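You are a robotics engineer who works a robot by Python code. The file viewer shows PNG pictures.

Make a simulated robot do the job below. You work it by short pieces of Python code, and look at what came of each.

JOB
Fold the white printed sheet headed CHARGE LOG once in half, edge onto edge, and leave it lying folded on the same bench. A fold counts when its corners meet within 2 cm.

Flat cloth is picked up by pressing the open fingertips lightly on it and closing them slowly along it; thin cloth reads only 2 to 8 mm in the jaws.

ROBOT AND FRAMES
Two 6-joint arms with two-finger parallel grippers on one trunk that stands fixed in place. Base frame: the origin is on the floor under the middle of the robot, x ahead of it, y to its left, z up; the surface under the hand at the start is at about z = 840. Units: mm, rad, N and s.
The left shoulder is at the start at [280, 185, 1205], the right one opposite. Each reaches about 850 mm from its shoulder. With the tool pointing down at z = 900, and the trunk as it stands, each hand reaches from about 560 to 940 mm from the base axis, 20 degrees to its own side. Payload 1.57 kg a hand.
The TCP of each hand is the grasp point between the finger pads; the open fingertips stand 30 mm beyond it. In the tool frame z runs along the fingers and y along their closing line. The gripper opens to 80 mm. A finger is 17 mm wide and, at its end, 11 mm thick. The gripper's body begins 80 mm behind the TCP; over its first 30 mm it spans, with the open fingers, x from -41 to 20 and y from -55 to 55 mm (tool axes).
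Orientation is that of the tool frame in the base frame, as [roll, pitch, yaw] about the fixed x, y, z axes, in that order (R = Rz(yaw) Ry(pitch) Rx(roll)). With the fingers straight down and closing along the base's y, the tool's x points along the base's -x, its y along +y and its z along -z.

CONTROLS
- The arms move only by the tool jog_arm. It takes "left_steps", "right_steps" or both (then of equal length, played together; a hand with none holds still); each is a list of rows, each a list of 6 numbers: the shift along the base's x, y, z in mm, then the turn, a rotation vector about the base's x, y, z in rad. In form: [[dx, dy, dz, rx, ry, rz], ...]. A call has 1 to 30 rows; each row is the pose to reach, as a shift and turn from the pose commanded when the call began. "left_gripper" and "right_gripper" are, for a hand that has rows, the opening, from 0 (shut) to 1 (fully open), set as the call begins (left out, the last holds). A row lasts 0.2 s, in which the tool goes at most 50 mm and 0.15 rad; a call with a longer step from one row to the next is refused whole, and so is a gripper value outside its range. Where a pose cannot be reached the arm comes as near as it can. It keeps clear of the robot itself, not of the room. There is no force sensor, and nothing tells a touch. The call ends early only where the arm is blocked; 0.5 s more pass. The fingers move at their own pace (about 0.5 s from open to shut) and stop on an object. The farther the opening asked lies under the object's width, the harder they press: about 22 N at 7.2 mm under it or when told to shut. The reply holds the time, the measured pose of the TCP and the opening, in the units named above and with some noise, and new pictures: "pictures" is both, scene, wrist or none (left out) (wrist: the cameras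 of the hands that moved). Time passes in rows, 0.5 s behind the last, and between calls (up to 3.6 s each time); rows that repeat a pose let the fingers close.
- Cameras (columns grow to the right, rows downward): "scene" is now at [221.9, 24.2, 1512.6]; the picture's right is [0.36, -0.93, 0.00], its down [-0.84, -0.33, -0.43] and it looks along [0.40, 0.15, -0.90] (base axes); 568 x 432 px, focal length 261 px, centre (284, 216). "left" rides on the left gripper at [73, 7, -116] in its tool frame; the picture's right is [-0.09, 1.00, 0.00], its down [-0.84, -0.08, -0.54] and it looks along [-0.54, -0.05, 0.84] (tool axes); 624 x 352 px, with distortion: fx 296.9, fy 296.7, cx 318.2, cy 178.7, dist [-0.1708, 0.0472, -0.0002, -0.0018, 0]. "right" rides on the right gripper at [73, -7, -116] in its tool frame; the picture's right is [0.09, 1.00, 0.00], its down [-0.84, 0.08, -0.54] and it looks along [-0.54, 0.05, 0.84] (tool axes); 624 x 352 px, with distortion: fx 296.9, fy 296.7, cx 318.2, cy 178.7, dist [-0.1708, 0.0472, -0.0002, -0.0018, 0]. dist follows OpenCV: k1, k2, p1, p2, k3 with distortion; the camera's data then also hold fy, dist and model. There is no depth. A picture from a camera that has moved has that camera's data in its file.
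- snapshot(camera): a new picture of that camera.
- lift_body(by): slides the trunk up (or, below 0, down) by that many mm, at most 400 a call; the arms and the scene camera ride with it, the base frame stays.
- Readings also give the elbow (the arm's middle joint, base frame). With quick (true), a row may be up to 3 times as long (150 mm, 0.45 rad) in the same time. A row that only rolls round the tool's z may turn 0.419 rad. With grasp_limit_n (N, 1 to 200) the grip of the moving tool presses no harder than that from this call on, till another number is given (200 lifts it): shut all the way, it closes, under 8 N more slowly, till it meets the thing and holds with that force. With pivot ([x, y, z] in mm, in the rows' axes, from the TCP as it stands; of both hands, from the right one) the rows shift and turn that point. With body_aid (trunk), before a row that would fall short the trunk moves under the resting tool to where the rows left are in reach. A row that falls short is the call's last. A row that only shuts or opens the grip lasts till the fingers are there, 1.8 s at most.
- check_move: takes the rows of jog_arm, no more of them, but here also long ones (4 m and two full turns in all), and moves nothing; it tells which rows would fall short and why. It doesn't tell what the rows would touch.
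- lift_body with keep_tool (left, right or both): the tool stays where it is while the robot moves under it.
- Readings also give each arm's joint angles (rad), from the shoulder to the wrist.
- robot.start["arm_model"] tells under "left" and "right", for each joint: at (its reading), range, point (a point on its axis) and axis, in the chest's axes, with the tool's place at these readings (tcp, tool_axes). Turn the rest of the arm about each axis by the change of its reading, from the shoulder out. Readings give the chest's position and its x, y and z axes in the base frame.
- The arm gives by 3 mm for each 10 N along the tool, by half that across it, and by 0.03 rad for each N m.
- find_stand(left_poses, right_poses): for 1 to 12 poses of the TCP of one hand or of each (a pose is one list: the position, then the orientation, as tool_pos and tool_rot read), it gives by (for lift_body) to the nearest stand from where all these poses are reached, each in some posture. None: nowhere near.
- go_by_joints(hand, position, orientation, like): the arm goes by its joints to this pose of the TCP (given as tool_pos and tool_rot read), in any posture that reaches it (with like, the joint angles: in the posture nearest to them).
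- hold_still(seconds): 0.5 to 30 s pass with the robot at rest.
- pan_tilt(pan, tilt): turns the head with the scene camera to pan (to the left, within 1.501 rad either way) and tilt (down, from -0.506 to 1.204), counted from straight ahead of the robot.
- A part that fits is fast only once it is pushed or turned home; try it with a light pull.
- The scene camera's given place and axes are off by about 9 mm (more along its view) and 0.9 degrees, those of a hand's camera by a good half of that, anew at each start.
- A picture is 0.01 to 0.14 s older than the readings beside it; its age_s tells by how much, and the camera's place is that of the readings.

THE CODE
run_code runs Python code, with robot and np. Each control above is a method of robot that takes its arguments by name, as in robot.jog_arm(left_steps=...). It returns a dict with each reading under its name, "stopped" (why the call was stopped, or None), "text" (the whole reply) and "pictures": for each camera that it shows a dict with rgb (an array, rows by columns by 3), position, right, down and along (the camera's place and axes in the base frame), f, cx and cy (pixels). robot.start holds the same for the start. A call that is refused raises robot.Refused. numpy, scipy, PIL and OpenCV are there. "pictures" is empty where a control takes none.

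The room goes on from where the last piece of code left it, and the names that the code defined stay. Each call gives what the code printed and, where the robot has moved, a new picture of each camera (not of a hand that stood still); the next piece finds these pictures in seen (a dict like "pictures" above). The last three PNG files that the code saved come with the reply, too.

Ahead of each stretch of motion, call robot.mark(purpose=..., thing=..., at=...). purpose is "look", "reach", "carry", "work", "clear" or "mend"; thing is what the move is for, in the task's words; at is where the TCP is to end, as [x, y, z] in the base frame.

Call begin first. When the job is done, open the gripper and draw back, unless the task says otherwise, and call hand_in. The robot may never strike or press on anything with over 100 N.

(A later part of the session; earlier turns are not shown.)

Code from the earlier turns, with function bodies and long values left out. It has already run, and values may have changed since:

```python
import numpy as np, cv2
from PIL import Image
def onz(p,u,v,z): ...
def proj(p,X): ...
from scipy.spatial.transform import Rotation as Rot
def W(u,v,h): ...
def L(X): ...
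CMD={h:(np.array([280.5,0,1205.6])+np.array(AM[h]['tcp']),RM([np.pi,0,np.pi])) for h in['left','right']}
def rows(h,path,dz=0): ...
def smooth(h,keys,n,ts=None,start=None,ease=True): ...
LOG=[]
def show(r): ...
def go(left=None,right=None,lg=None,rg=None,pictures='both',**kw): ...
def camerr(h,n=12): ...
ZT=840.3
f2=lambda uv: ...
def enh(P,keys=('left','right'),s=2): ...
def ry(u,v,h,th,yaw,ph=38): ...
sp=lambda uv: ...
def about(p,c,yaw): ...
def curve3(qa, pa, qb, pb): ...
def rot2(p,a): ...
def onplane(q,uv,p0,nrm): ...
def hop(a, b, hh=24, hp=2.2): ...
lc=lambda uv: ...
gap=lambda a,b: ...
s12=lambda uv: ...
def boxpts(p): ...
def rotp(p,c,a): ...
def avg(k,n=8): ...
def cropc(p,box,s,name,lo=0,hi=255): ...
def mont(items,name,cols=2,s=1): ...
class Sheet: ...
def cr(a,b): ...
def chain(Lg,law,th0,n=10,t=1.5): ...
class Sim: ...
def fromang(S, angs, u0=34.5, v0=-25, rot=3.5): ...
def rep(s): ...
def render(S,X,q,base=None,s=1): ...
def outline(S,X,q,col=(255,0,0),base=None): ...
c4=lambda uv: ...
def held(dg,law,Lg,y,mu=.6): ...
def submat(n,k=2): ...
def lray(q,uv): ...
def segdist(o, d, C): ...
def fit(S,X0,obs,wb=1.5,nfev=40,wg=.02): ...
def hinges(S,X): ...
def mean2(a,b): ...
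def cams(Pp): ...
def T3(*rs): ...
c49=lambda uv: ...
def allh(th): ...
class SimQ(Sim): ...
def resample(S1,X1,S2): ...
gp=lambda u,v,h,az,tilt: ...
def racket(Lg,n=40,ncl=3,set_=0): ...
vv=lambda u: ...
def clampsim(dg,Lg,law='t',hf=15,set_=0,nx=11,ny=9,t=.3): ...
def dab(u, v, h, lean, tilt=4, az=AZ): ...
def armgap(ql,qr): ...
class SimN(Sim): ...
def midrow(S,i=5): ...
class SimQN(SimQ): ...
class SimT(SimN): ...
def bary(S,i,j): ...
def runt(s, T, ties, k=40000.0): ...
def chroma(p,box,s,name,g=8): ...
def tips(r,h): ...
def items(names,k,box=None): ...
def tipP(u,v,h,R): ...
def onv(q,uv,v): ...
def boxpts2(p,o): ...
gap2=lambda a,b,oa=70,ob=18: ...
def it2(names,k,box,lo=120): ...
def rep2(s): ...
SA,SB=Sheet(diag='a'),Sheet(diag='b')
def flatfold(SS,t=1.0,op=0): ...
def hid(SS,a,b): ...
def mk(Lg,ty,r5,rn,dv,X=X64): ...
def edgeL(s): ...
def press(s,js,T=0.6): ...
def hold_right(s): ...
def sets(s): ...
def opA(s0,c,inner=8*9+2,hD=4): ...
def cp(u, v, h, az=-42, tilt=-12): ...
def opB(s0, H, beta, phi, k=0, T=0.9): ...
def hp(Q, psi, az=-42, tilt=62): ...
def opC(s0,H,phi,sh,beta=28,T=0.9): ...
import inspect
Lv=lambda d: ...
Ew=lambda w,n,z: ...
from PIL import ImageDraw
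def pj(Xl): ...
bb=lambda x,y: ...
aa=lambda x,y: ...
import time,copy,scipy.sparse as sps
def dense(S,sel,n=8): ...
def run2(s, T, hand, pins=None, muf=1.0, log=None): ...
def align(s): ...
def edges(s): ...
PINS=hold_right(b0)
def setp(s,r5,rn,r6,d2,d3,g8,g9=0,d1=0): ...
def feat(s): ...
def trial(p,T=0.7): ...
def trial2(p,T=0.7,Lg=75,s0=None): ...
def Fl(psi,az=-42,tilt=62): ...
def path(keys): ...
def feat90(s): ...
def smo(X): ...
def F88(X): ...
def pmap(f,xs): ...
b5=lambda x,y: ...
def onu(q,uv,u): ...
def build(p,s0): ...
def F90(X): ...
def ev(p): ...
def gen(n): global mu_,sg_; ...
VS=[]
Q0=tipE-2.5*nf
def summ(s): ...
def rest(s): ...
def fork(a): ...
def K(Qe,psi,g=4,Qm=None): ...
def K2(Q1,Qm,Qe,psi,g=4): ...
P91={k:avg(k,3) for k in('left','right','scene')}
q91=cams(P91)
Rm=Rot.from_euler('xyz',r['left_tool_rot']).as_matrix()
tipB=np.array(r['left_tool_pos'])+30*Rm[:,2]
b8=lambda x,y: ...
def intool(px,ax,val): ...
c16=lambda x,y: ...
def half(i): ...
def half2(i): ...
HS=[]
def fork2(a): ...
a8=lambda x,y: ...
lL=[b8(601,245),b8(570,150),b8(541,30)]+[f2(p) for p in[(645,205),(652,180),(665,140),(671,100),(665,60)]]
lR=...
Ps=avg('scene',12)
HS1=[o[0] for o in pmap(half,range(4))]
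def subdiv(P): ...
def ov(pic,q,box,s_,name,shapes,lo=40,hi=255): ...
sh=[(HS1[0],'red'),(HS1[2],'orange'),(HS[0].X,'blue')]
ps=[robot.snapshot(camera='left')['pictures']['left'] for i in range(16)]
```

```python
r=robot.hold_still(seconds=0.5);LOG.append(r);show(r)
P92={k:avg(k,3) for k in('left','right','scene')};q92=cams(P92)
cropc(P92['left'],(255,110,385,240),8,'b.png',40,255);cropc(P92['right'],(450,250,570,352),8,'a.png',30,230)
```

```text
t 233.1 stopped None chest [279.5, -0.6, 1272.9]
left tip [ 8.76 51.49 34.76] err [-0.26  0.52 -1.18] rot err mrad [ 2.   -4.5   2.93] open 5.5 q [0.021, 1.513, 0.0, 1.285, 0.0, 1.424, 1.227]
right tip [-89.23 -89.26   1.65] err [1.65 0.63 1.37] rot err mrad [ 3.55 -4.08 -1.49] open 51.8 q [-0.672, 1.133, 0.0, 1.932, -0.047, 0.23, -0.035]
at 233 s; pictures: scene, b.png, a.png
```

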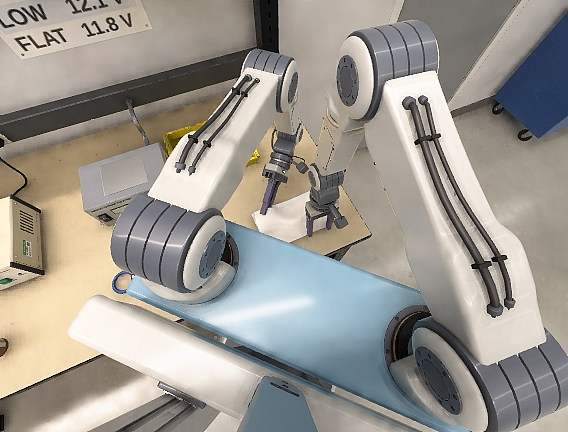

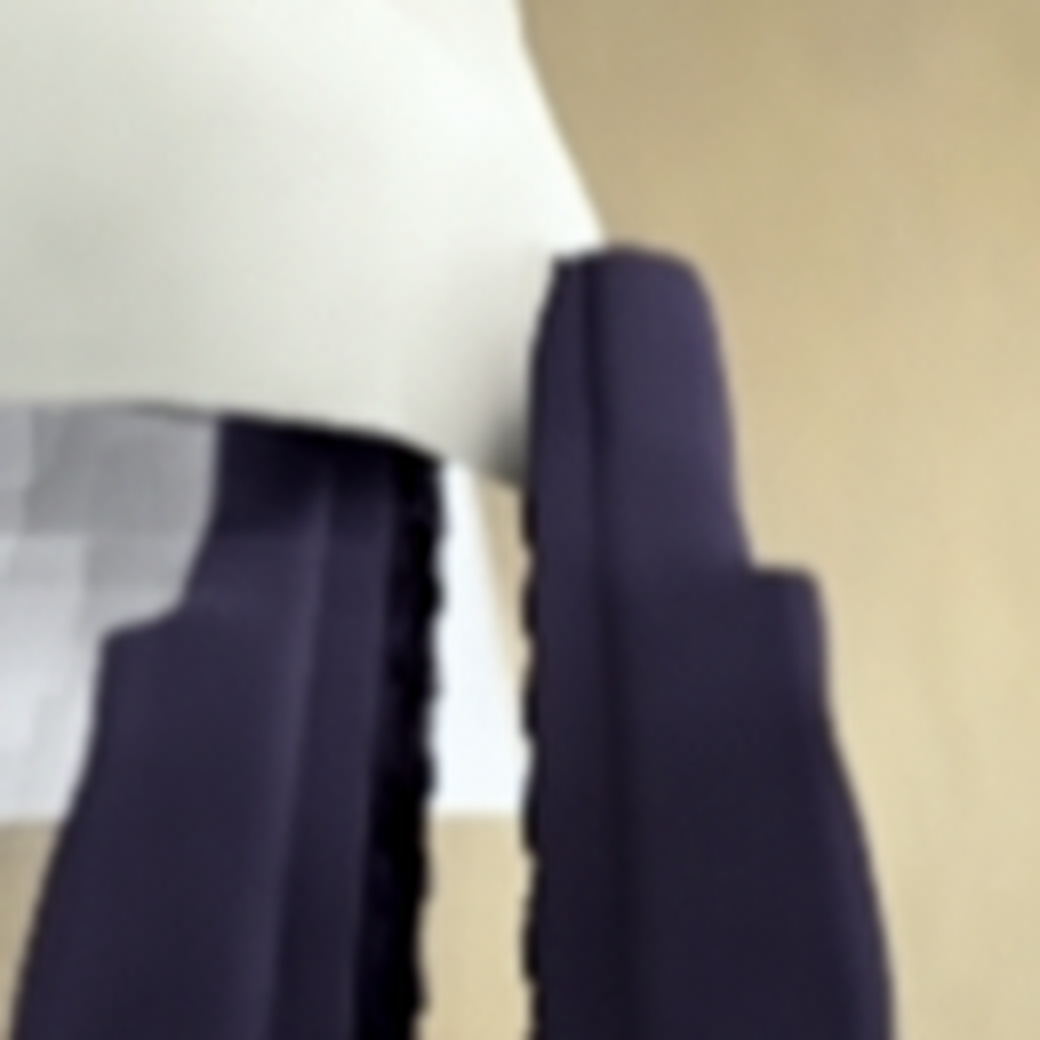

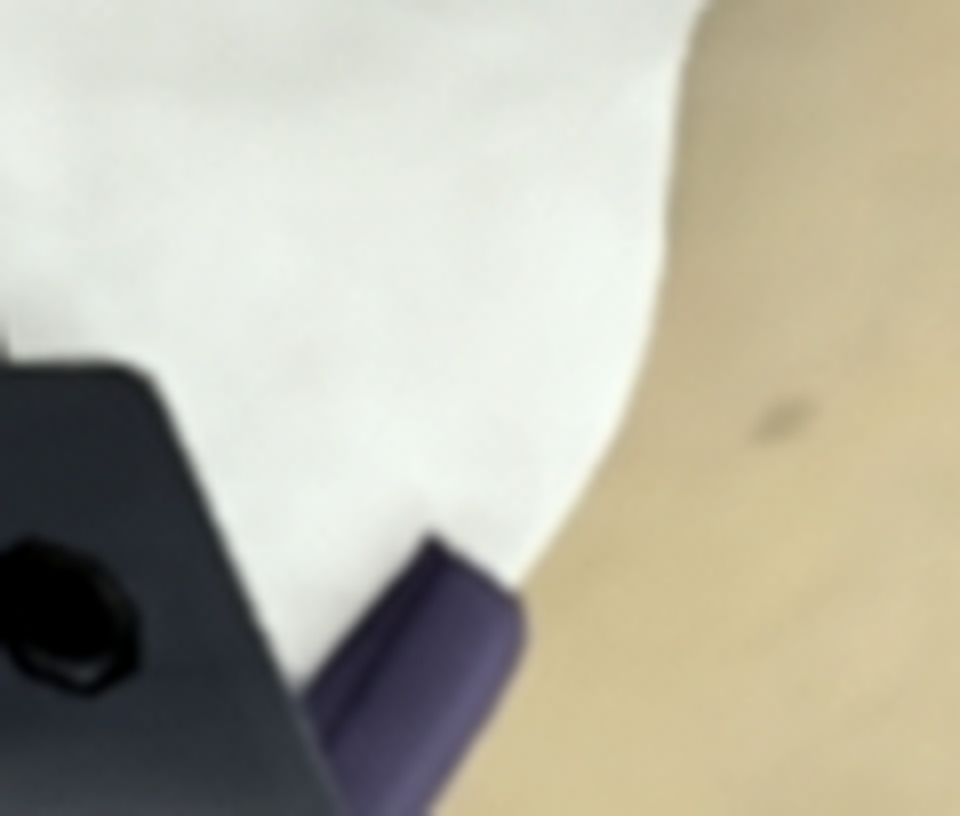

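```python
def half3(i):
    s=copy.deepcopy(VS[i]);h,T=path([(0,Q0,132,20),(.3,(16.5,55.5,24.5),128,5.2),(.7,(9,51,35),70,5.2),(.9,(9,51,35),70,5.2)]);run2(s,T,h,PINS,muf=1.5);t_,F_,o_=h(1.)
    return s.X,s.V,s.th0,s.prev,np.round((s.X[[90,91,92,81,82]]-t_)@F_).astype(int).tolist()+[rest(s)]
O=pmap(half3,range(5));HS=[]
for i,o in enumerate(O):
    print(o[4]);s=copy.deepcopy(VS[i]);s.X,s.V,s.th0,s.prev=o[:4];HS.append(s)
def fork2(a):
    i,Qe,psi,g,muf=a;s=copy.deepcopy(HS[i]);h,T=path([(0,(9,51,35),70,5.2),(.12,(9,51,35),70,g),(.6,Qe,psi,g),(.72,Qe,psi,g)]);run2(s,T,h,PINS,muf=muf);Xm=s.X.copy();t_,F_,o_=h(1.)
    rel=(Xm[[90,91,81,82]]-t_)@F_;e=np.linalg.norm(Xm[SA.E[:,0]]-Xm[SA.E[:,1]],axis=1)-SA.l0
    s.run(.4,pins=lambda a:PINS);a1=summ(s);s.run(.5)
    return Xm,'rel %s e %.2f| held %s | free %s | %s'%(np.round(rel[:2]).astype(int).tolist(),np.abs(e).max(),a1,summ(s),rest(s)),s.X.copy()
t=time.time();jobs=[((0,45,40),10,5.2,1.5),((0,45,40),15,1.0,1.5),((4,44,40),15,1.0,1.5)]
O=pmap(fork2,[(i,*j) for j in jobs for i in range(5)])
for k,j in enumerate(jobs):
    print(j)
    for i in range(5): print('  ',i,O[k*5+i][1])
print(time.time()-t)
```

```text
[[-24, 7, -1], [-5, 1, -19], [14, -4, -37], [-7, 2, 20], [12, -3, 2], 'd1 -15 d2 -22,-16 d3 -13,-13,-13 g8 -67,-40 g9 -22']
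[[-19, 2, -7], [7, 2, -16], [13, -20, -29], [-11, 2, 20], [10, -9, 8], 'd1 -9 d2 -21,-39 d3 -40,-40,-40 g8 -30,-18 g9 -3']
[[-22, 2, -5], [2, 2, -17], [19, -11, -32], [-9, 2, 20], [13, -5, 7], 'd1 -18 d2 -16,-21 d3 -9,-9,-9 g8 -45,-27 g9 -2']
[[-23, 2, -7], [1, 2, -20], [20, -11, -32], [-11, 2, 18], [11, -4, 5], 'd1 -3 d2 -7,8 d3 -55,-55,-55 g8 -24,-14 g9 -39']
[[-20, 2, -13], [5, 2, -22], [19, -17, -33], [-13, 2, 14], [10, -4, 4], 'd1 -8 d2 -2,-5 d3 -48,-48,-48 g8 -33,-20 g9 -4']
((0, 45, 40), 10, 5.2, 1.5)
   0 rel [[-23, 7, 0], [-5, 1, -20]] e 2.88| held DA [-5 -3 14]=15 CB 3 top 38 | free DA [-8  3  4]=9 CB 4 top 36 | d1 -15 d2 7,16 d3 -13,-13,-13 g8 -67,-40 g9 -22
   1 rel [[-18, 2, -9], [9, 2, -14]] e 2.88| held DA [-7 -5  3]=9 CB 2 top 48 | free DA [-13   2  -2]=13 CB 7 top 45 | d1 2 d2 52,20 d3 -40,-40,-40 g8 -34,-22 g9 -3
   2 rel [[-22, 4, -3], [0, 1, -18]] e 2.88| held DA [-6 -3  2]=7 CB 3 top 41 | free DA [-5  1  0]=5 CB 5 top 38 | d1 -18 d2 52,42 d3 -9,-9,-9 g8 -45,-27 g9 -2
   3 rel [[-21, 2, -5], [1, 2, -21]] e 2.88| held DA [ -3 -10  17]=20 CB 3 top 41 | free DA [-4 -1 10]=10 CB 6 top 38 | d1 -3 d2 36,49 d3 -55,-55,-55 g8 -24,-14 g9 -39
   4 rel [[-20, 2, -10], [4, 2, -22]] e 2.88| held DA [-5 -7  1]=8 CB 3 top 36 | free DA [-2 -2  1]=3 CB 4 top 35 | d1 -8 d2 67,50 d3 -48,-48,-48 g8 -33,-20 g9 -4
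((0, 45, 40), 15, 1.0, 1.5)
   0 rel [[-24, 0, 1], [-6, 0, -19]] e 2.88| held DA [-6 -3  1]=7 CB 3 top 38 | free DA [-9  2  0]=9 CB 3 top 37 | d1 -15 d2 25,34 d3 -13,-13,-13 g8 -67,-40 g9 -22
   1 rel [[-19, 0, -6], [6, 0, -17]] e 2.88| held DA [-11  -7   1]=12 CB 2 top 48 | free DA [-15   0  -2]=14 CB 7 top 46 | d1 -9 d2 65,62 d3 -40,-40,-40 g8 -30,-18 g9 -3
   2 rel [[-20, 0, -1], [1, 0, -18]] e 2.88| held DA [-6 -4  2]=7 CB 3 top 41 | free DA [-5  1  0]=5 CB 5 top 38 | d1 -18 d2 53,46 d3 -9,-9,-9 g8 -45,-27 g9 -2
   3 rel [[-20, 0, -3], [1, 0, -19]] e 2.88| held DA [-3 -9 13]=16 CB 3 top 41 | free DA [-5 -1  5]=7 CB 6 top 38 | d1 -3 d2 41,57 d3 -55,-55,-55 g8 -24,-14 g9 -39
   4 rel [[-17, 0, -11], [7, 0, -23]] e 2.88| held DA [-6 -9  2]=11 CB 3 top 37 | free DA [-3 -4  1]=5 CB 5 top 36 | d1 -8 d2 75,67 d3 -48,-48,-48 g8 -33,-20 g9 -4
((4, 44, 40), 15, 1.0, 1.5)
   0 rel [[-24, 0, 1], [-6, 0, -19]] e 2.88| held DA [-6 -3  2]=6 CB 3 top 38 | free DA [-9  2  0]=9 CB 3 top 37 | d1 -15 d2 23,32 d3 -13,-13,-13 g8 -67,-40 g9 -22
   1 rel [[-19, 0, -6], [6, 0, -17]] e 2.88| held DA [-10  -6   1]=11 CB 2 top 48 | free DA [-14   1  -2]=14 CB 7 top 46 | d1 -9 d2 60,58 d3 -40,-40,-40 g8 -30,-18 g9 -3
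   2 rel [[-20, 0, -1], [1, 0, -18]] e 2.88| held DA [-6 -2  1]=6 CB 3 top 40 | free DA [-5  3  0]=5 CB 5 top 38 | d1 -18 d2 40,37 d3 -9,-9,-9 g8 -45,-27 g9 -2
   3 rel [[-18, 0, -1], [1, 0, -20]] e 2.88| held DA [-3 -9 16]=18 CB 3 top 41 | free DA [-5 -1  8]=9 CB 5 top 38 | d1 -3 d2 40,50 d3 -55,-55,-55 g8 -24,-14 g9 -39
   4 rel [[-17, 0, -11], [7, 0, -23]] e 2.88| held DA [-5 -8  1]=9 CB 4 top 37 | free DA [-3 -3  1]=4 CB 5 top 36 | d1 -8 d2 69,62 d3 -48,-48,-48 g8 -33,-20 g9 -4
74.56340336799622
at 233 s; pictures: none, as the robot has not moved
```

```python
freeE=~(np.isin(SA.E[:,0],PINS[0])|np.isin(SA.E[:,1],PINS[0]))&(SA.I[SA.E].min(1)>=7)
def fork2(a):
    i,Qe,psi,g,muf=a;s=copy.deepcopy(HS[i]);h,T=path([(0,(9,51,35),70,5.2),(.12,(9,51,35),70,g),(.6,Qe,psi,g),(.72,Qe,psi,g)]);run2(s,T,h,PINS,muf=muf);Xm=s.X.copy();t_,F_,o_=h(1.)
    sl=min(np.linalg.norm(SA.X0[a]-SA.X0[b])-np.linalg.norm(Xm[a]-Xm[b]) for a in(50,59) for b in(82,92))
    s.run(.4,pins=lambda a:PINS);a1=summ(s);s.run(.5)
    return Xm,'slack %.1f D %s| held %s | free %s | %s'%(sl,np.round(Xm[90]).astype(int),a1,summ(s),rest(s)),s.X.copy()
t=time.time();jobs=[((2,44,38),15,1.0,1.5),((-4,40,38),15,1.0,1.5),((-9,36,38),12,1.0,1.5)]
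O=pmap(fork2,[(i,*j) for j in jobs for i in(0,2,3,4)])
for k,j in enumerate(jobs):
    print(j)
    for i in range(4): print('  ',i,O[k*4+i][1])
print(time.time()-t)
```

```text
((2, 44, 38), 15, 1.0, 1.5)
   0 slack -0.1 D [14 42 17]| held DA [-6 -3  2]=6 CB 3 top 38 | free DA [-9  2  0]=9 CB 3 top 37 | d1 -15 d2 23,31 d3 -13,-13,-13 g8 -67,-40 g9 -22
   1 slack 3.1 D [13 41 21]| held DA [-6 -4  2]=7 CB 3 top 41 | free DA [-5  1  0]=5 CB 5 top 38 | d1 -18 d2 52,45 d3 -9,-9,-9 g8 -45,-27 g9 -2
   2 slack 3.5 D [14 40 22]| held DA [-3 -9 14]=17 CB 3 top 41 | free DA [-5 -1  6]=8 CB 6 top 38 | d1 -3 d2 39,56 d3 -55,-55,-55 g8 -24,-14 g9 -39
   3 slack 5.8 D [18 35 28]| held DA [-6 -9  2]=10 CB 3 top 37 | free DA [-3 -4  1]=5 CB 5 top 36 | d1 -8 d2 75,66 d3 -48,-48,-48 g8 -33,-20 g9 -4
((-4, 40, 38), 15, 1.0, 1.5)
   0 slack 6.0 D [ 6 39 17]| held DA [-6 -2  5]=8 CB 3 top 38 | free DA [-9  3  1]=9 CB 3 top 37 | d1 -15 d2 18,20 d3 -13,-13,-13 g8 -67,-40 g9 -22
   1 slack 10.5 D [10 35 20]| held DA [-9 -8  2]=11 CB 4 top 42 | free DA [-6 -2  1]=6 CB 5 top 39 | d1 -18 d2 78,58 d3 -9,-9,-9 g8 -45,-27 g9 -2
   2 slack 5.4 D [ 4 39 22]| held DA [-3 -9 15]=18 CB 3 top 41 | free DA [-5 -1  7]=8 CB 6 top 38 | d1 -3 d2 40,53 d3 -55,-55,-55 g8 -24,-14 g9 -39
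   3 slack 12.3 D [12 31 28]| held DA [ -9 -10   2]=13 CB 3 top 38 | free DA [-5 -6  1]=7 CB 4 top 37 | d1 -8 d2 94,72 d3 -48,-48,-48 g8 -33,-20 g9 -4
((-9, 36, 38), 12, 1.0, 1.5)
   0 slack 11.1 D [ 0 34 17]| held DA [-6 -2  9]=11 CB 3 top 38 | free DA [-10   3   2]=10 CB 4 top 37 | d1 -15 d2 15,15 d3 -13,-13,-13 g8 -67,-40 g9 -22
   1 slack 15.1 D [ 6 29 22]| held DA [-12 -12   2]=17 CB 5 top 43 | free DA [-9 -6  1]=10 CB 4 top 40 | d1 -18 d2 101,67 d3 -9,-9,-9 g8 -45,-27 g9 -2
   2 slack 9.9 D [-2 35 21]| held DA [ -4 -10  20]=22 CB 3 top 41 | free DA [-5  0 10]=11 CB 6 top 38 | d1 -3 d2 34,49 d3 -55,-55,-55 g8 -24,-14 g9 -39
   3 slack 16.6 D [ 7 26 28]| held DA [-12 -13   3]=17 CB 4 top 38 | free DA [-7 -7  1]=10 CB 4 top 37 | d1 -8 d2 109,81 d3 -48,-48,-48 g8 -33,-29 g9 -4
68.97049593925476
at 233 s; pictures: none, as the robot has not moved
```

```python
k3=hp((-2,41.5,39.5),14)
seq=[CMD['left']]*2+smooth('left',[k3],10)
print('gap',min(gap2(p,CMD['right'],2,52) for p in seq))
robot.mark(purpose='mend',thing="the sheet's bent left corner",at=[float(x) for x in k3[0]])
r=go(left=seq,lg=0,pictures=None)
P93={k:avg(k,3) for k in('left','right','scene')};q93=cams(P93)
enh(P93);cropc(P93['scene'],(230,170,350,260),8,'c.png',40,255)
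```

```text
gap 36.313318599483786
t 235.7 stopped stopped in row 10 (right hand): the arm was blocked; the commanded pose is now the measured one chest [279.7, -0.7, 1272.7]
left tip [ 1.31 45.08 36.58] err [ 3.44  3.85 -2.78] rot err mrad [ 235.72 -216.91  182.03] open 1.9 q [0.002, 1.504, 0.0, 1.299, 0.023, 1.415, 0.616]
right tip [-91.57 -88.7    1.36] err [-0.63  1.12  1.07] rot err mrad [ 5.52 -2.08 -1.81] open 52.1 q [-0.67, 1.133, 0.0, 1.932, -0.038, 0.23, -0.045]
time: 235.7
left_tool_pos: [542.2, 181.2, 891.1]
left_tool_rot: [2.327, -0.808, -2.138]
left_opening: 1.9
left_joint angles: [0.002, 1.504, 0.0, 1.299, 0.023, 1.415, 0.616]
left_elbow: [610.8, 186.2, 1261.8]
right_tool_pos: [543.1, 22.3, 871.3]
right_tool_rot: [3.136, -0.155, -2.389]
right_opening: 52.1
right_joint angles: [-0.67, 1.133, 0.0, 1.932, -0.038, 0.23, -0.045]
right_elbow: [523.7, 8.4, 1377.4]
left joints allow a turn about the tool's z of: [3.491, -2.269]
trunk travel left (down, up): [-869.0, 121.0]
chest position: [279.7, -0.7, 1272.7]
chest axes: [[1.0, 0.0001, 0.0], [-0.0001, 1.0, 0.0], [0.0, 0.0, 1.0]]
head pan, tilt: [0.37, 1.131]
stopped in row 10 (right hand): the arm was blocked; the commanded pose is now the measured one
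at 236 s; pictures: scene, left, left.png, right.png, c.png
```

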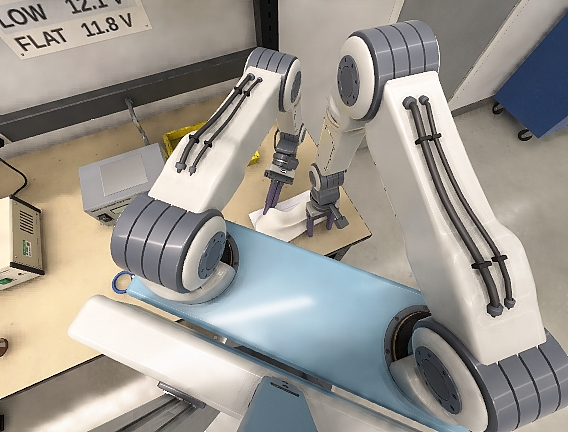

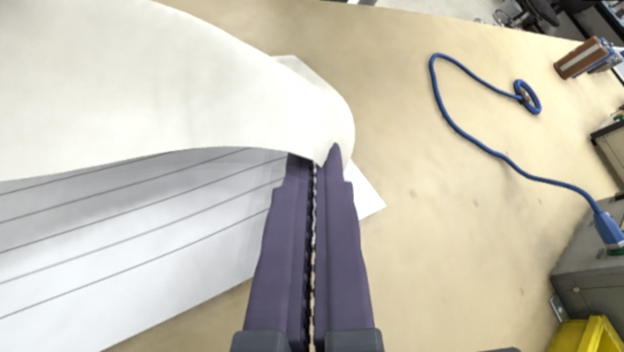

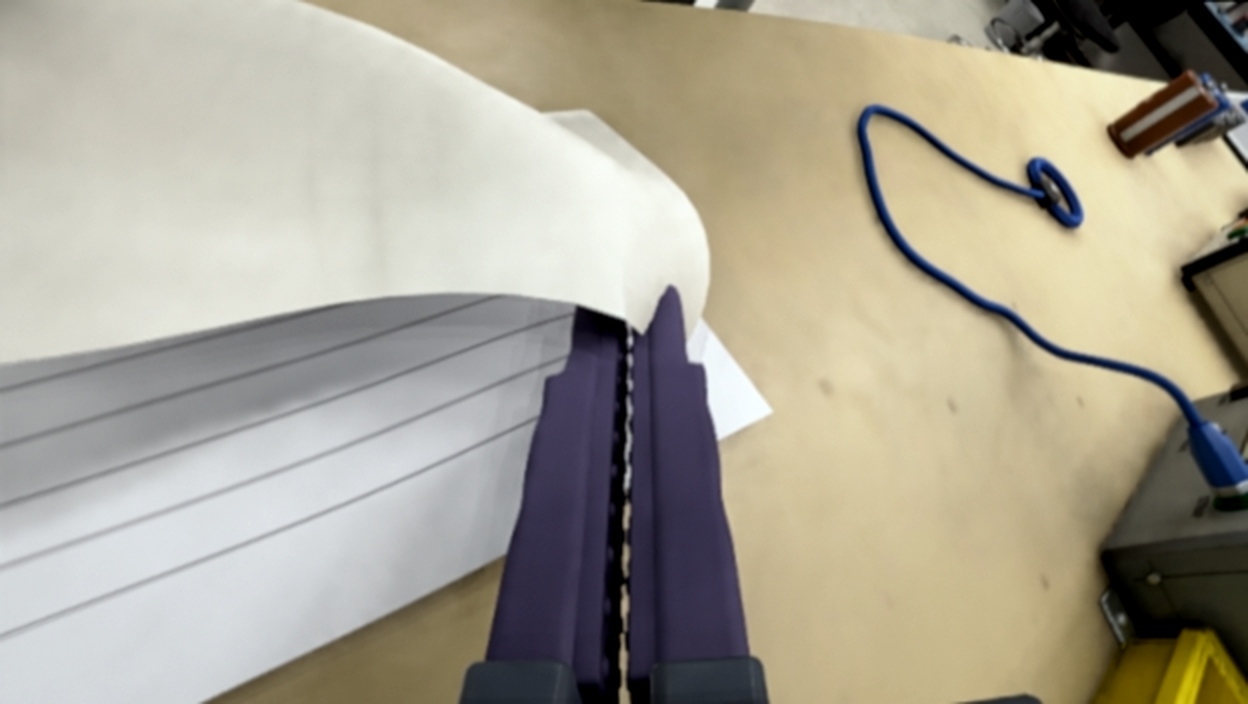

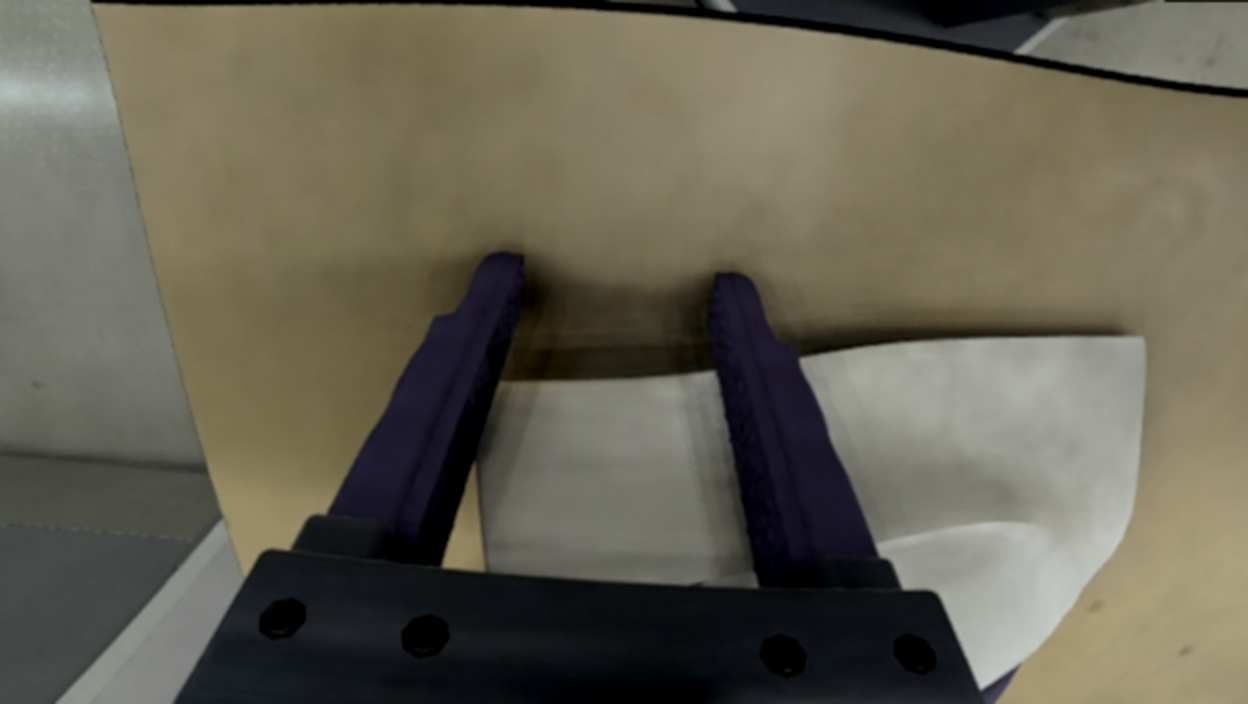

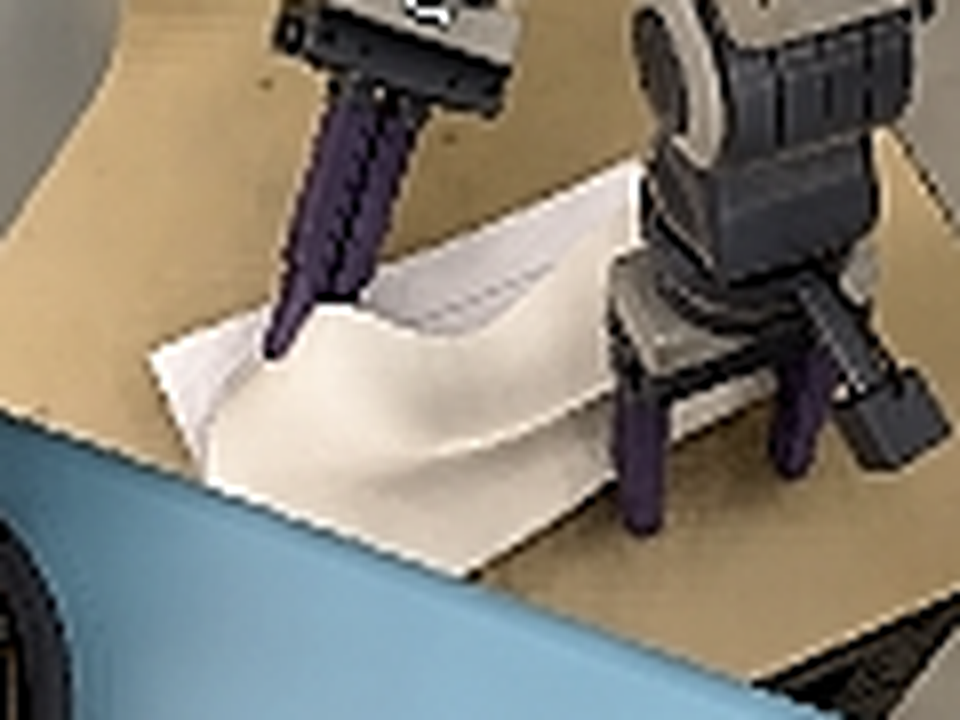

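```python
r=LOG[-1]
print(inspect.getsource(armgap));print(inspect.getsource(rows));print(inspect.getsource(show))
ql,qr=r['left_joint angles'],r['right_joint angles']
print('armgap',armgap(ql,qr))
def meas(r,h): return (np.array(r[h+'_tool_pos']),Rot.from_euler('xyz',r[h+'_tool_rot']).as_matrix())
pl,pr=meas(r,'left'),meas(r,'right');print('gap2',gap2(pl,pr,2,52))
print('left cam',np.round(L(q93[0]['position'])));print('right axis',[np.round(L(pr[0]-d*pr[1][:,2])).tolist() for d in(80,145,200,260)])
print('left axis',[np.round(L(pl[0]-d*pl[1][:,2])).tolist() for d in(80,145,200,260)])
cropc(P93['scene'],(230,60,400,260),5,'c.png',20,255)
cropc(P93['left'],(260,100,400,230),8,'b.png',40,255)
```

```text
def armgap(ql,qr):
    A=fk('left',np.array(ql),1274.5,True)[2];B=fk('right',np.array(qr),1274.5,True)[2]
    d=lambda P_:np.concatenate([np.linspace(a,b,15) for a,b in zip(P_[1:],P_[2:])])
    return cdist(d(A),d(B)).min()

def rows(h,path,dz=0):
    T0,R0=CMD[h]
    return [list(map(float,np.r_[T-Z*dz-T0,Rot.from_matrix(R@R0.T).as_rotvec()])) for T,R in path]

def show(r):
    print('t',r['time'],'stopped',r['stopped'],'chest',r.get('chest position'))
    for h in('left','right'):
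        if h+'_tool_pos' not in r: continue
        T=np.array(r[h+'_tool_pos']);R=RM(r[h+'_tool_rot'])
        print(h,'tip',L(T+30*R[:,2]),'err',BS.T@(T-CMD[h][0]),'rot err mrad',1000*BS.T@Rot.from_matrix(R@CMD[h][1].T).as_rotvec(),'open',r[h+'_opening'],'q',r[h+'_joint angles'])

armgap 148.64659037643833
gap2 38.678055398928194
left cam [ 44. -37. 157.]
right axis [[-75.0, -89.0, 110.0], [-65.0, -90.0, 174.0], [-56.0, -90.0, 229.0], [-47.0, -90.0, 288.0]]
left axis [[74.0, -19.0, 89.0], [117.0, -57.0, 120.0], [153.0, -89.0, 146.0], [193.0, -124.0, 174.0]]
at 236 s; pictures: c.png, b.png
```

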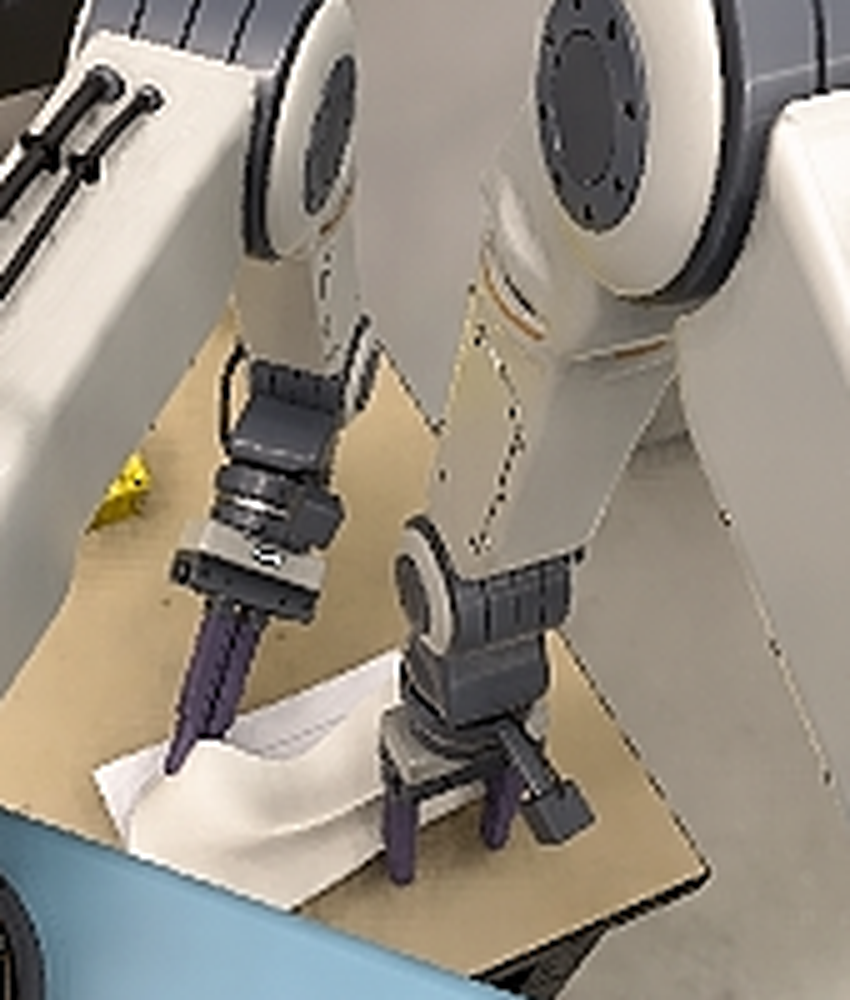

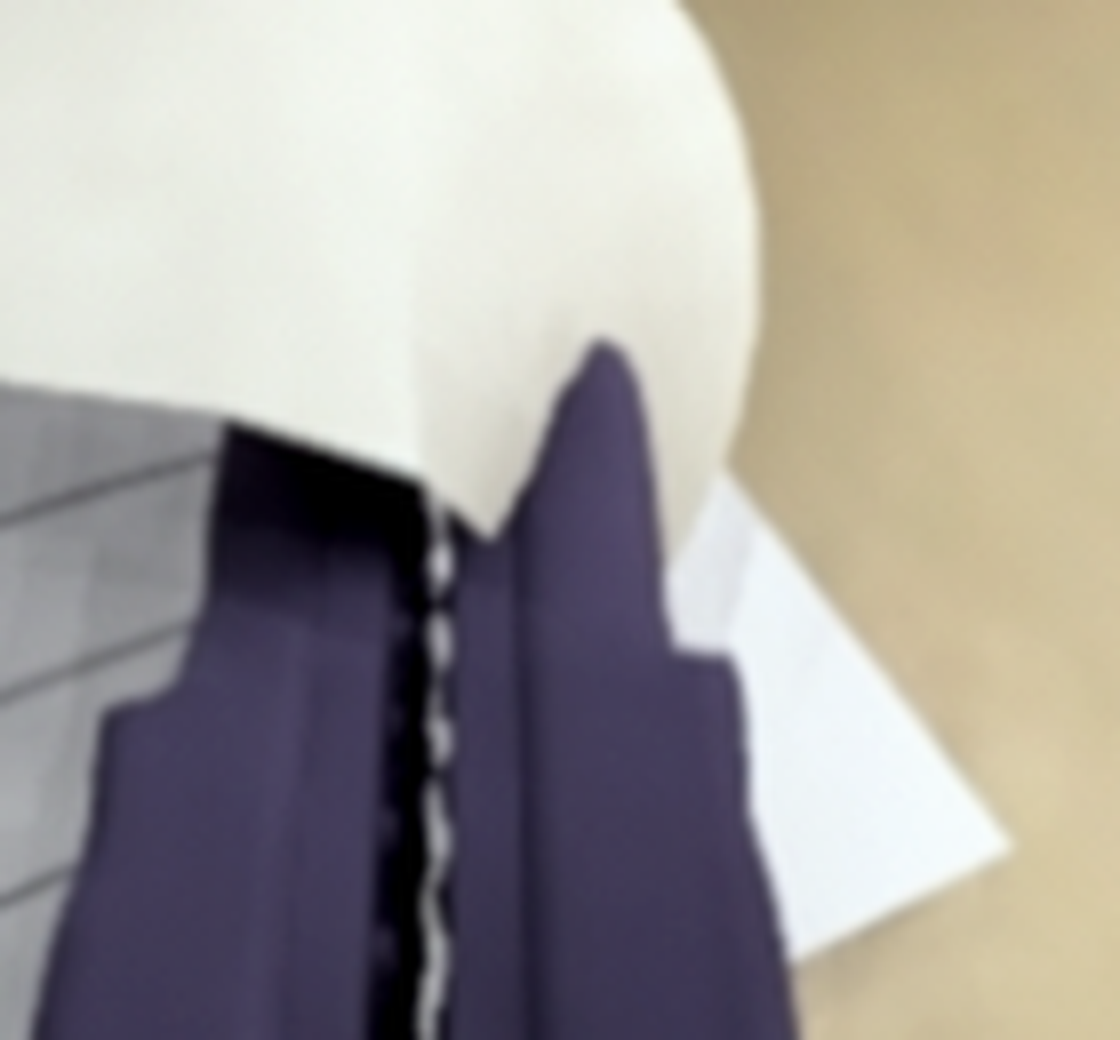

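```python
Rm=pl[1];tipB=pl[0]+30*Rm[:,2]
Ps=avg('scene',10);cropc(Ps,(240,180,330,250),11,'c.png',90,255)
sS=[sp(p) if False else (230+(p[0]+.5)/8-.5,170+(p[1]+.5)/8-.5) for p in[(205,482),(207,440),(215,405),(235,375),(262,355)]]
lL=[f2(p) for p in[(588,110),(640,152),(680,188),(700,220),(709,260),(705,305),(688,345),(670,372)]]
lR=[f2(p) for p in[(1143,337),(1143,420),(1137,495),(1120,545),(1090,585),(1050,640),(1018,668),(990,690)]]
for nm,qq,ll in(('L',q93[0],lL),('R',q93[1],lR)):
    for a,e in curve3(q93[2],sS,qq,ll): print(nm,np.round(a,1),round(e,1),np.round((W(*a)-tipB)@Rm,1))
print('fold left end',T3((q93[0],f2((588,110))),(q93[1],f2((1143,337)))))
print('A',T3((q93[0],f2((773,411))),(q93[2],(230+148/8-.5,170+355/8-.5))))
fS=[(230+(p[0]+.5)/8-.5,170+(p[1]+.5)/8-.5) for p in[(320,305),(358,305),(400,322),(440,338),(475,332),(520,295),(570,245),(615,195)]]
fL=[f2(p) for p in[(643,335),(625,320),(575,305),(500,295),(430,295),(330,305),(200,333),(100,350),(0,365)]]
for a,e in curve3(q93[0],fL,q93[2],fS): print('far',np.round(a,1),round(e,1),np.round((W(*a)-tipB)@Rm,1))
```

```text
L [-26.9  91.   28.8] 0.0 [ 5.5 23.  49. ]
L [-12.3  84.8  31.1] 0.0 [-1.6 24.2 34.7]
L [ 0.6 77.1 29.7] 0.0 [-10.   21.8  22.4]
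L [ 4.  67.  41.5] 0.0 [-2.  20.8  8.6]
L [-1.1 56.8 60.8] 0.0 [17.2 20.7 -3.1]
R [-25.9  90.8  25.9] 0.1 [ 2.6 21.8 49.7]
R [-11.7  84.7  29.4] 0.1 [-3.2 23.5 35.1]
R [-1.  77.4 33.3] 0.0 [-6.3 23.3 21.9]
R [ 4.5 66.9 40.1] 0.1 [-3.3 20.3  8.9]
R [ 5.5 55.4 46.7] 0.0 [ 2.7 14.8 -1.6]
fold left end (array([-92.3,  86.4,   5.3]), [2.4, 2.4])
A (array([37.3, 93.5, 16.1]), [0.6, 0.6])
far [13.2 30.8 57.4] 1.8 [  9.5   3.1 -26.1]
far [10.6 28.8 58.8] 0.0 [ 12.6   1.4 -26.2]
far [ 5.6 18.4 60.5] 0.0 [ 19.   -7.7 -29.6]
far [-2.2  6.8 55.1] 0.1 [ 22.3 -22.3 -28.7]
far [-9.  -4.4 47.6] 0.0 [ 23.3 -37.3 -27.2]
far [-13.3 -23.2  43.6] 0.0 [ 26.5 -55.7 -33.4]
far [ -7.9 -46.4  54.2] 0.1 [ 34.6 -67.  -55.5]
far [ -4.5 -59.2  62.5] 0.1 [ 40.4 -71.9 -69.2]
far [ -1.9 -68.3  68.8] 0.1 [ 44.8 -75.1 -79.1]
at 236 s; pictures: c.png
```

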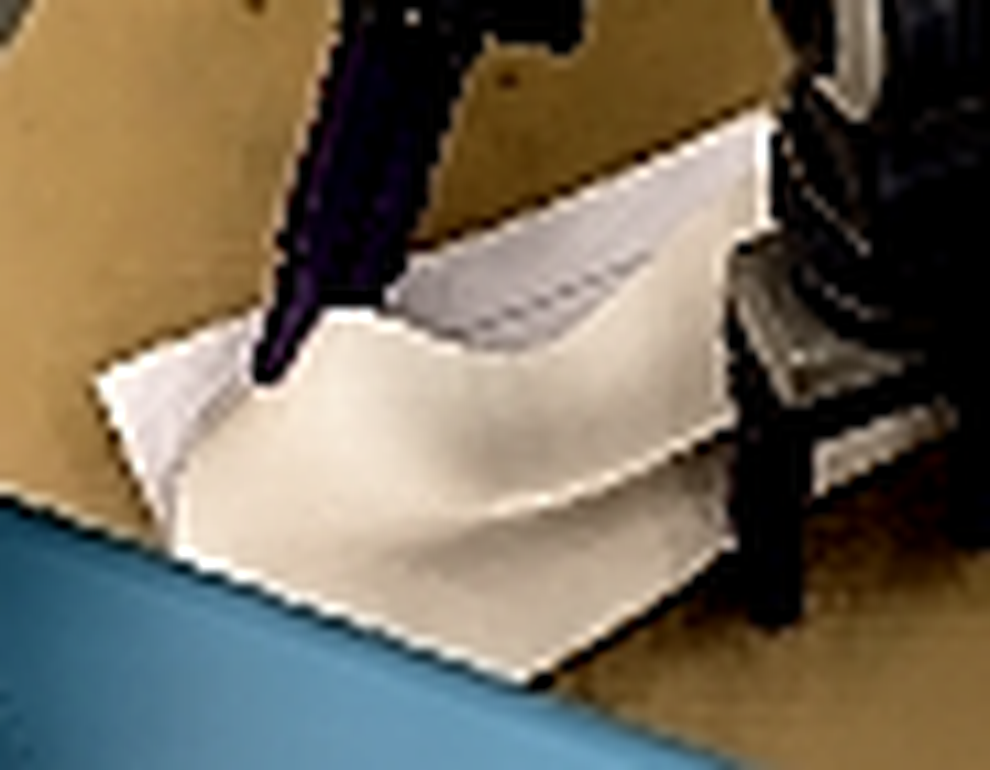

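```python
CMD['left']=pl;CMD['right']=pr
k4=hp((12,52,32),72)
seq=[CMD['left']]+smooth('left',[k4],8)
robot.mark(purpose='mend',thing="the sheet's bent left corner",at=[float(x) for x in k4[0]])
r=go(left=seq,lg=16/80,pictures=None)
P94={k:avg(k,3) for k in('left','right','scene')};q94=cams(P94)
enh(P94);cropc(P94['scene'],(230,170,350,260),8,'c.png',40,255)
```

```text
t 238.6 stopped None chest [279.8, -0.8, 1272.8]
left tip [11.41 51.74 31.51] err [-0.57 -0.39 -0.68] rot err mrad [ 5.86  4.35 -2.39] open 15.7 q [0.023, 1.536, 0.0, 1.25, -0.005, 1.445, 1.257]
right tip [-91.25 -88.81   1.36] err [ 0.29 -0.13  0.  ] rot err mrad [ 0.99 -1.    1.85] open 52.1 q [-0.668, 1.134, 0.0, 1.932, -0.03, 0.232, -0.054]
at 239 s; pictures: scene, left, left.png, right.png, c.png
```

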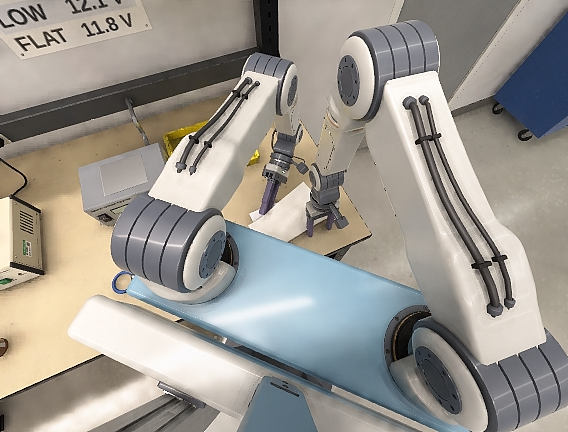

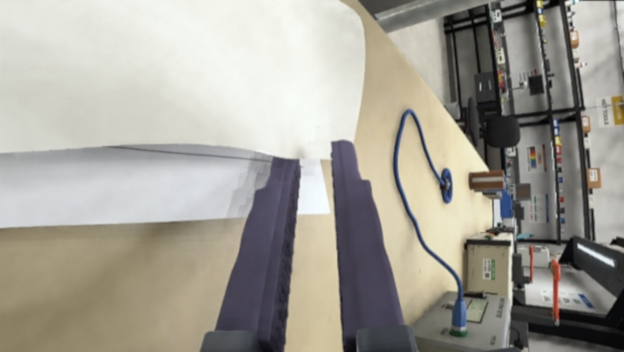

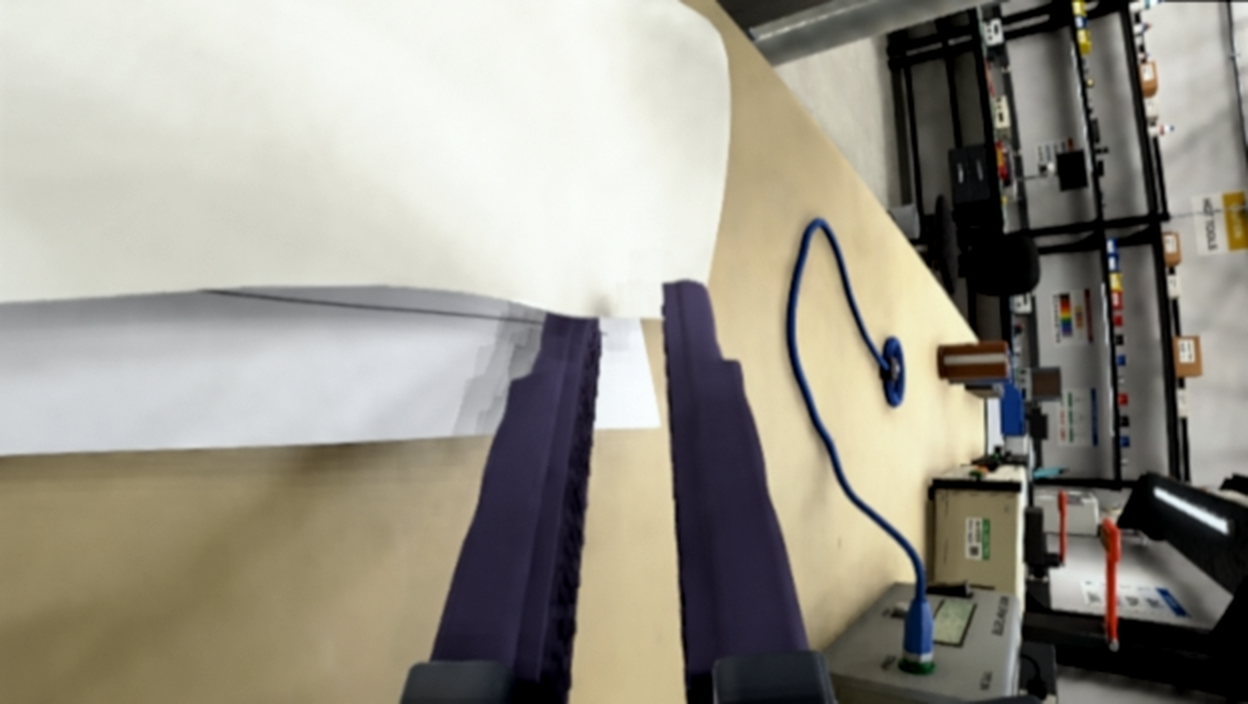

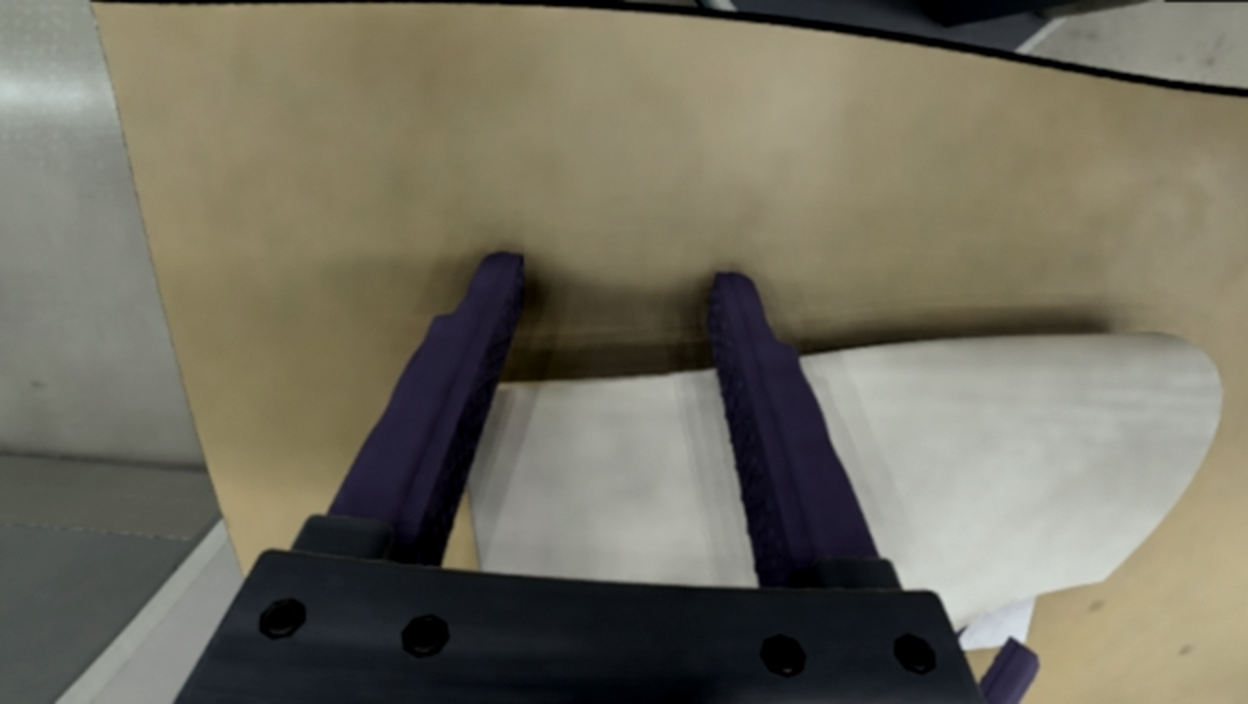

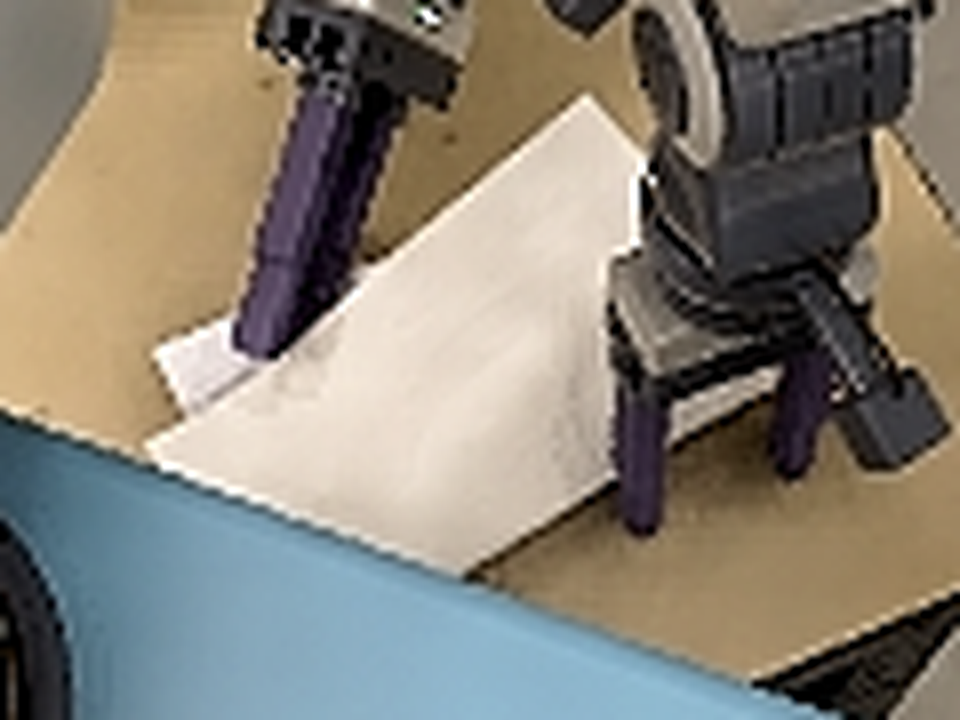

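```python
s8=lambda x,y:(230+(x+.5)/8-.5,170+(y+.5)/8-.5)
Dn,e=T3((q94[2],s8(142,446)),(q94[1],f2((1106,580))));print('D',Dn,e,np.round(proj(q94[0],W(*Dn))*2))
print('A',T3((q94[2],s8(150,353)),(q94[0],f2((660,428))),(q94[1],f2((1027,645)))))
for h in(0,15,30,45,60,80): X=L(onz(q94[2],*s8(587,92),ZT+h));print('C',np.round(X,1),round(np.linalg.norm(X-Dn),1))
fS=[s8(*p) for p in[(142,446),(210,405),(280,358),(355,290),(430,228),(500,168),(587,92)]]
fL=[f2(p) for p in[(662,318),(600,318),(545,313),(480,297),(380,286),(250,288),(120,295),(0,302)]]
for a,e in curve3(q94[0],fL,q94[2],fS): print('far',np.round(a,1),round(e,1))
fL=[f2(p) for p in[(712,270),(722,200),(730,130),(728,70),(718,30),(695,8)]]
fR=[f2(p) for p in[(1106,580),(1150,533),(1190,480),(1215,435),(1222,400),(1212,365),(1190,343),(1160,333)]]
for a,e in curve3(q94[0],fL,q94[1],fR): print('left',np.round(a,1),round(e,1))
cropc(P94['left'],(240,110,390,230),8,'b.png',40,255)
```

```text
D [  2.2 106.9  17. ] [1.4, 1.4] [[693. 324.]]
A (array([39.2, 90.4, 15.3]), [2.3, 0.8, 2.8])
C [  91.7 -118.3    0. ] 242.9
C [  83.3 -113.4   15. ] 234.7
C [  75.  -108.4   30. ] 227.7
C [  66.6 -103.5   45. ] 221.8
C [ 58.3 -98.6  60. ] 217.3
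C [ 47.2 -92.   80. ] 213.4
far [ 4.7 83.4 19.8] 0.0
far [12.  47.9 24.7] 0.0
far [20.8  7.1 46.2] 0.0
far [ 24.9 -18.   59.5] 0.0
far [ 29.1 -37.7  68.9] 0.0
far [ 32.8 -50.9  72.7] 0.1
far [ 35.5 -59.9  75.6] 0.1
far [ 37.3 -65.2  76.6] 0.1
left [-19.7 115.4  18. ] 1.0
left [-34.1  90.5  35.3] 1.0
left [-44.9  69.8  49.2] 0.8
left [-44.6  44.5  62.8] 0.0
left [-87.5  78.1  41.6] 0.0
left [-96.7  74.6  35. ] 0.0
at 239 s; pictures: b.png
```

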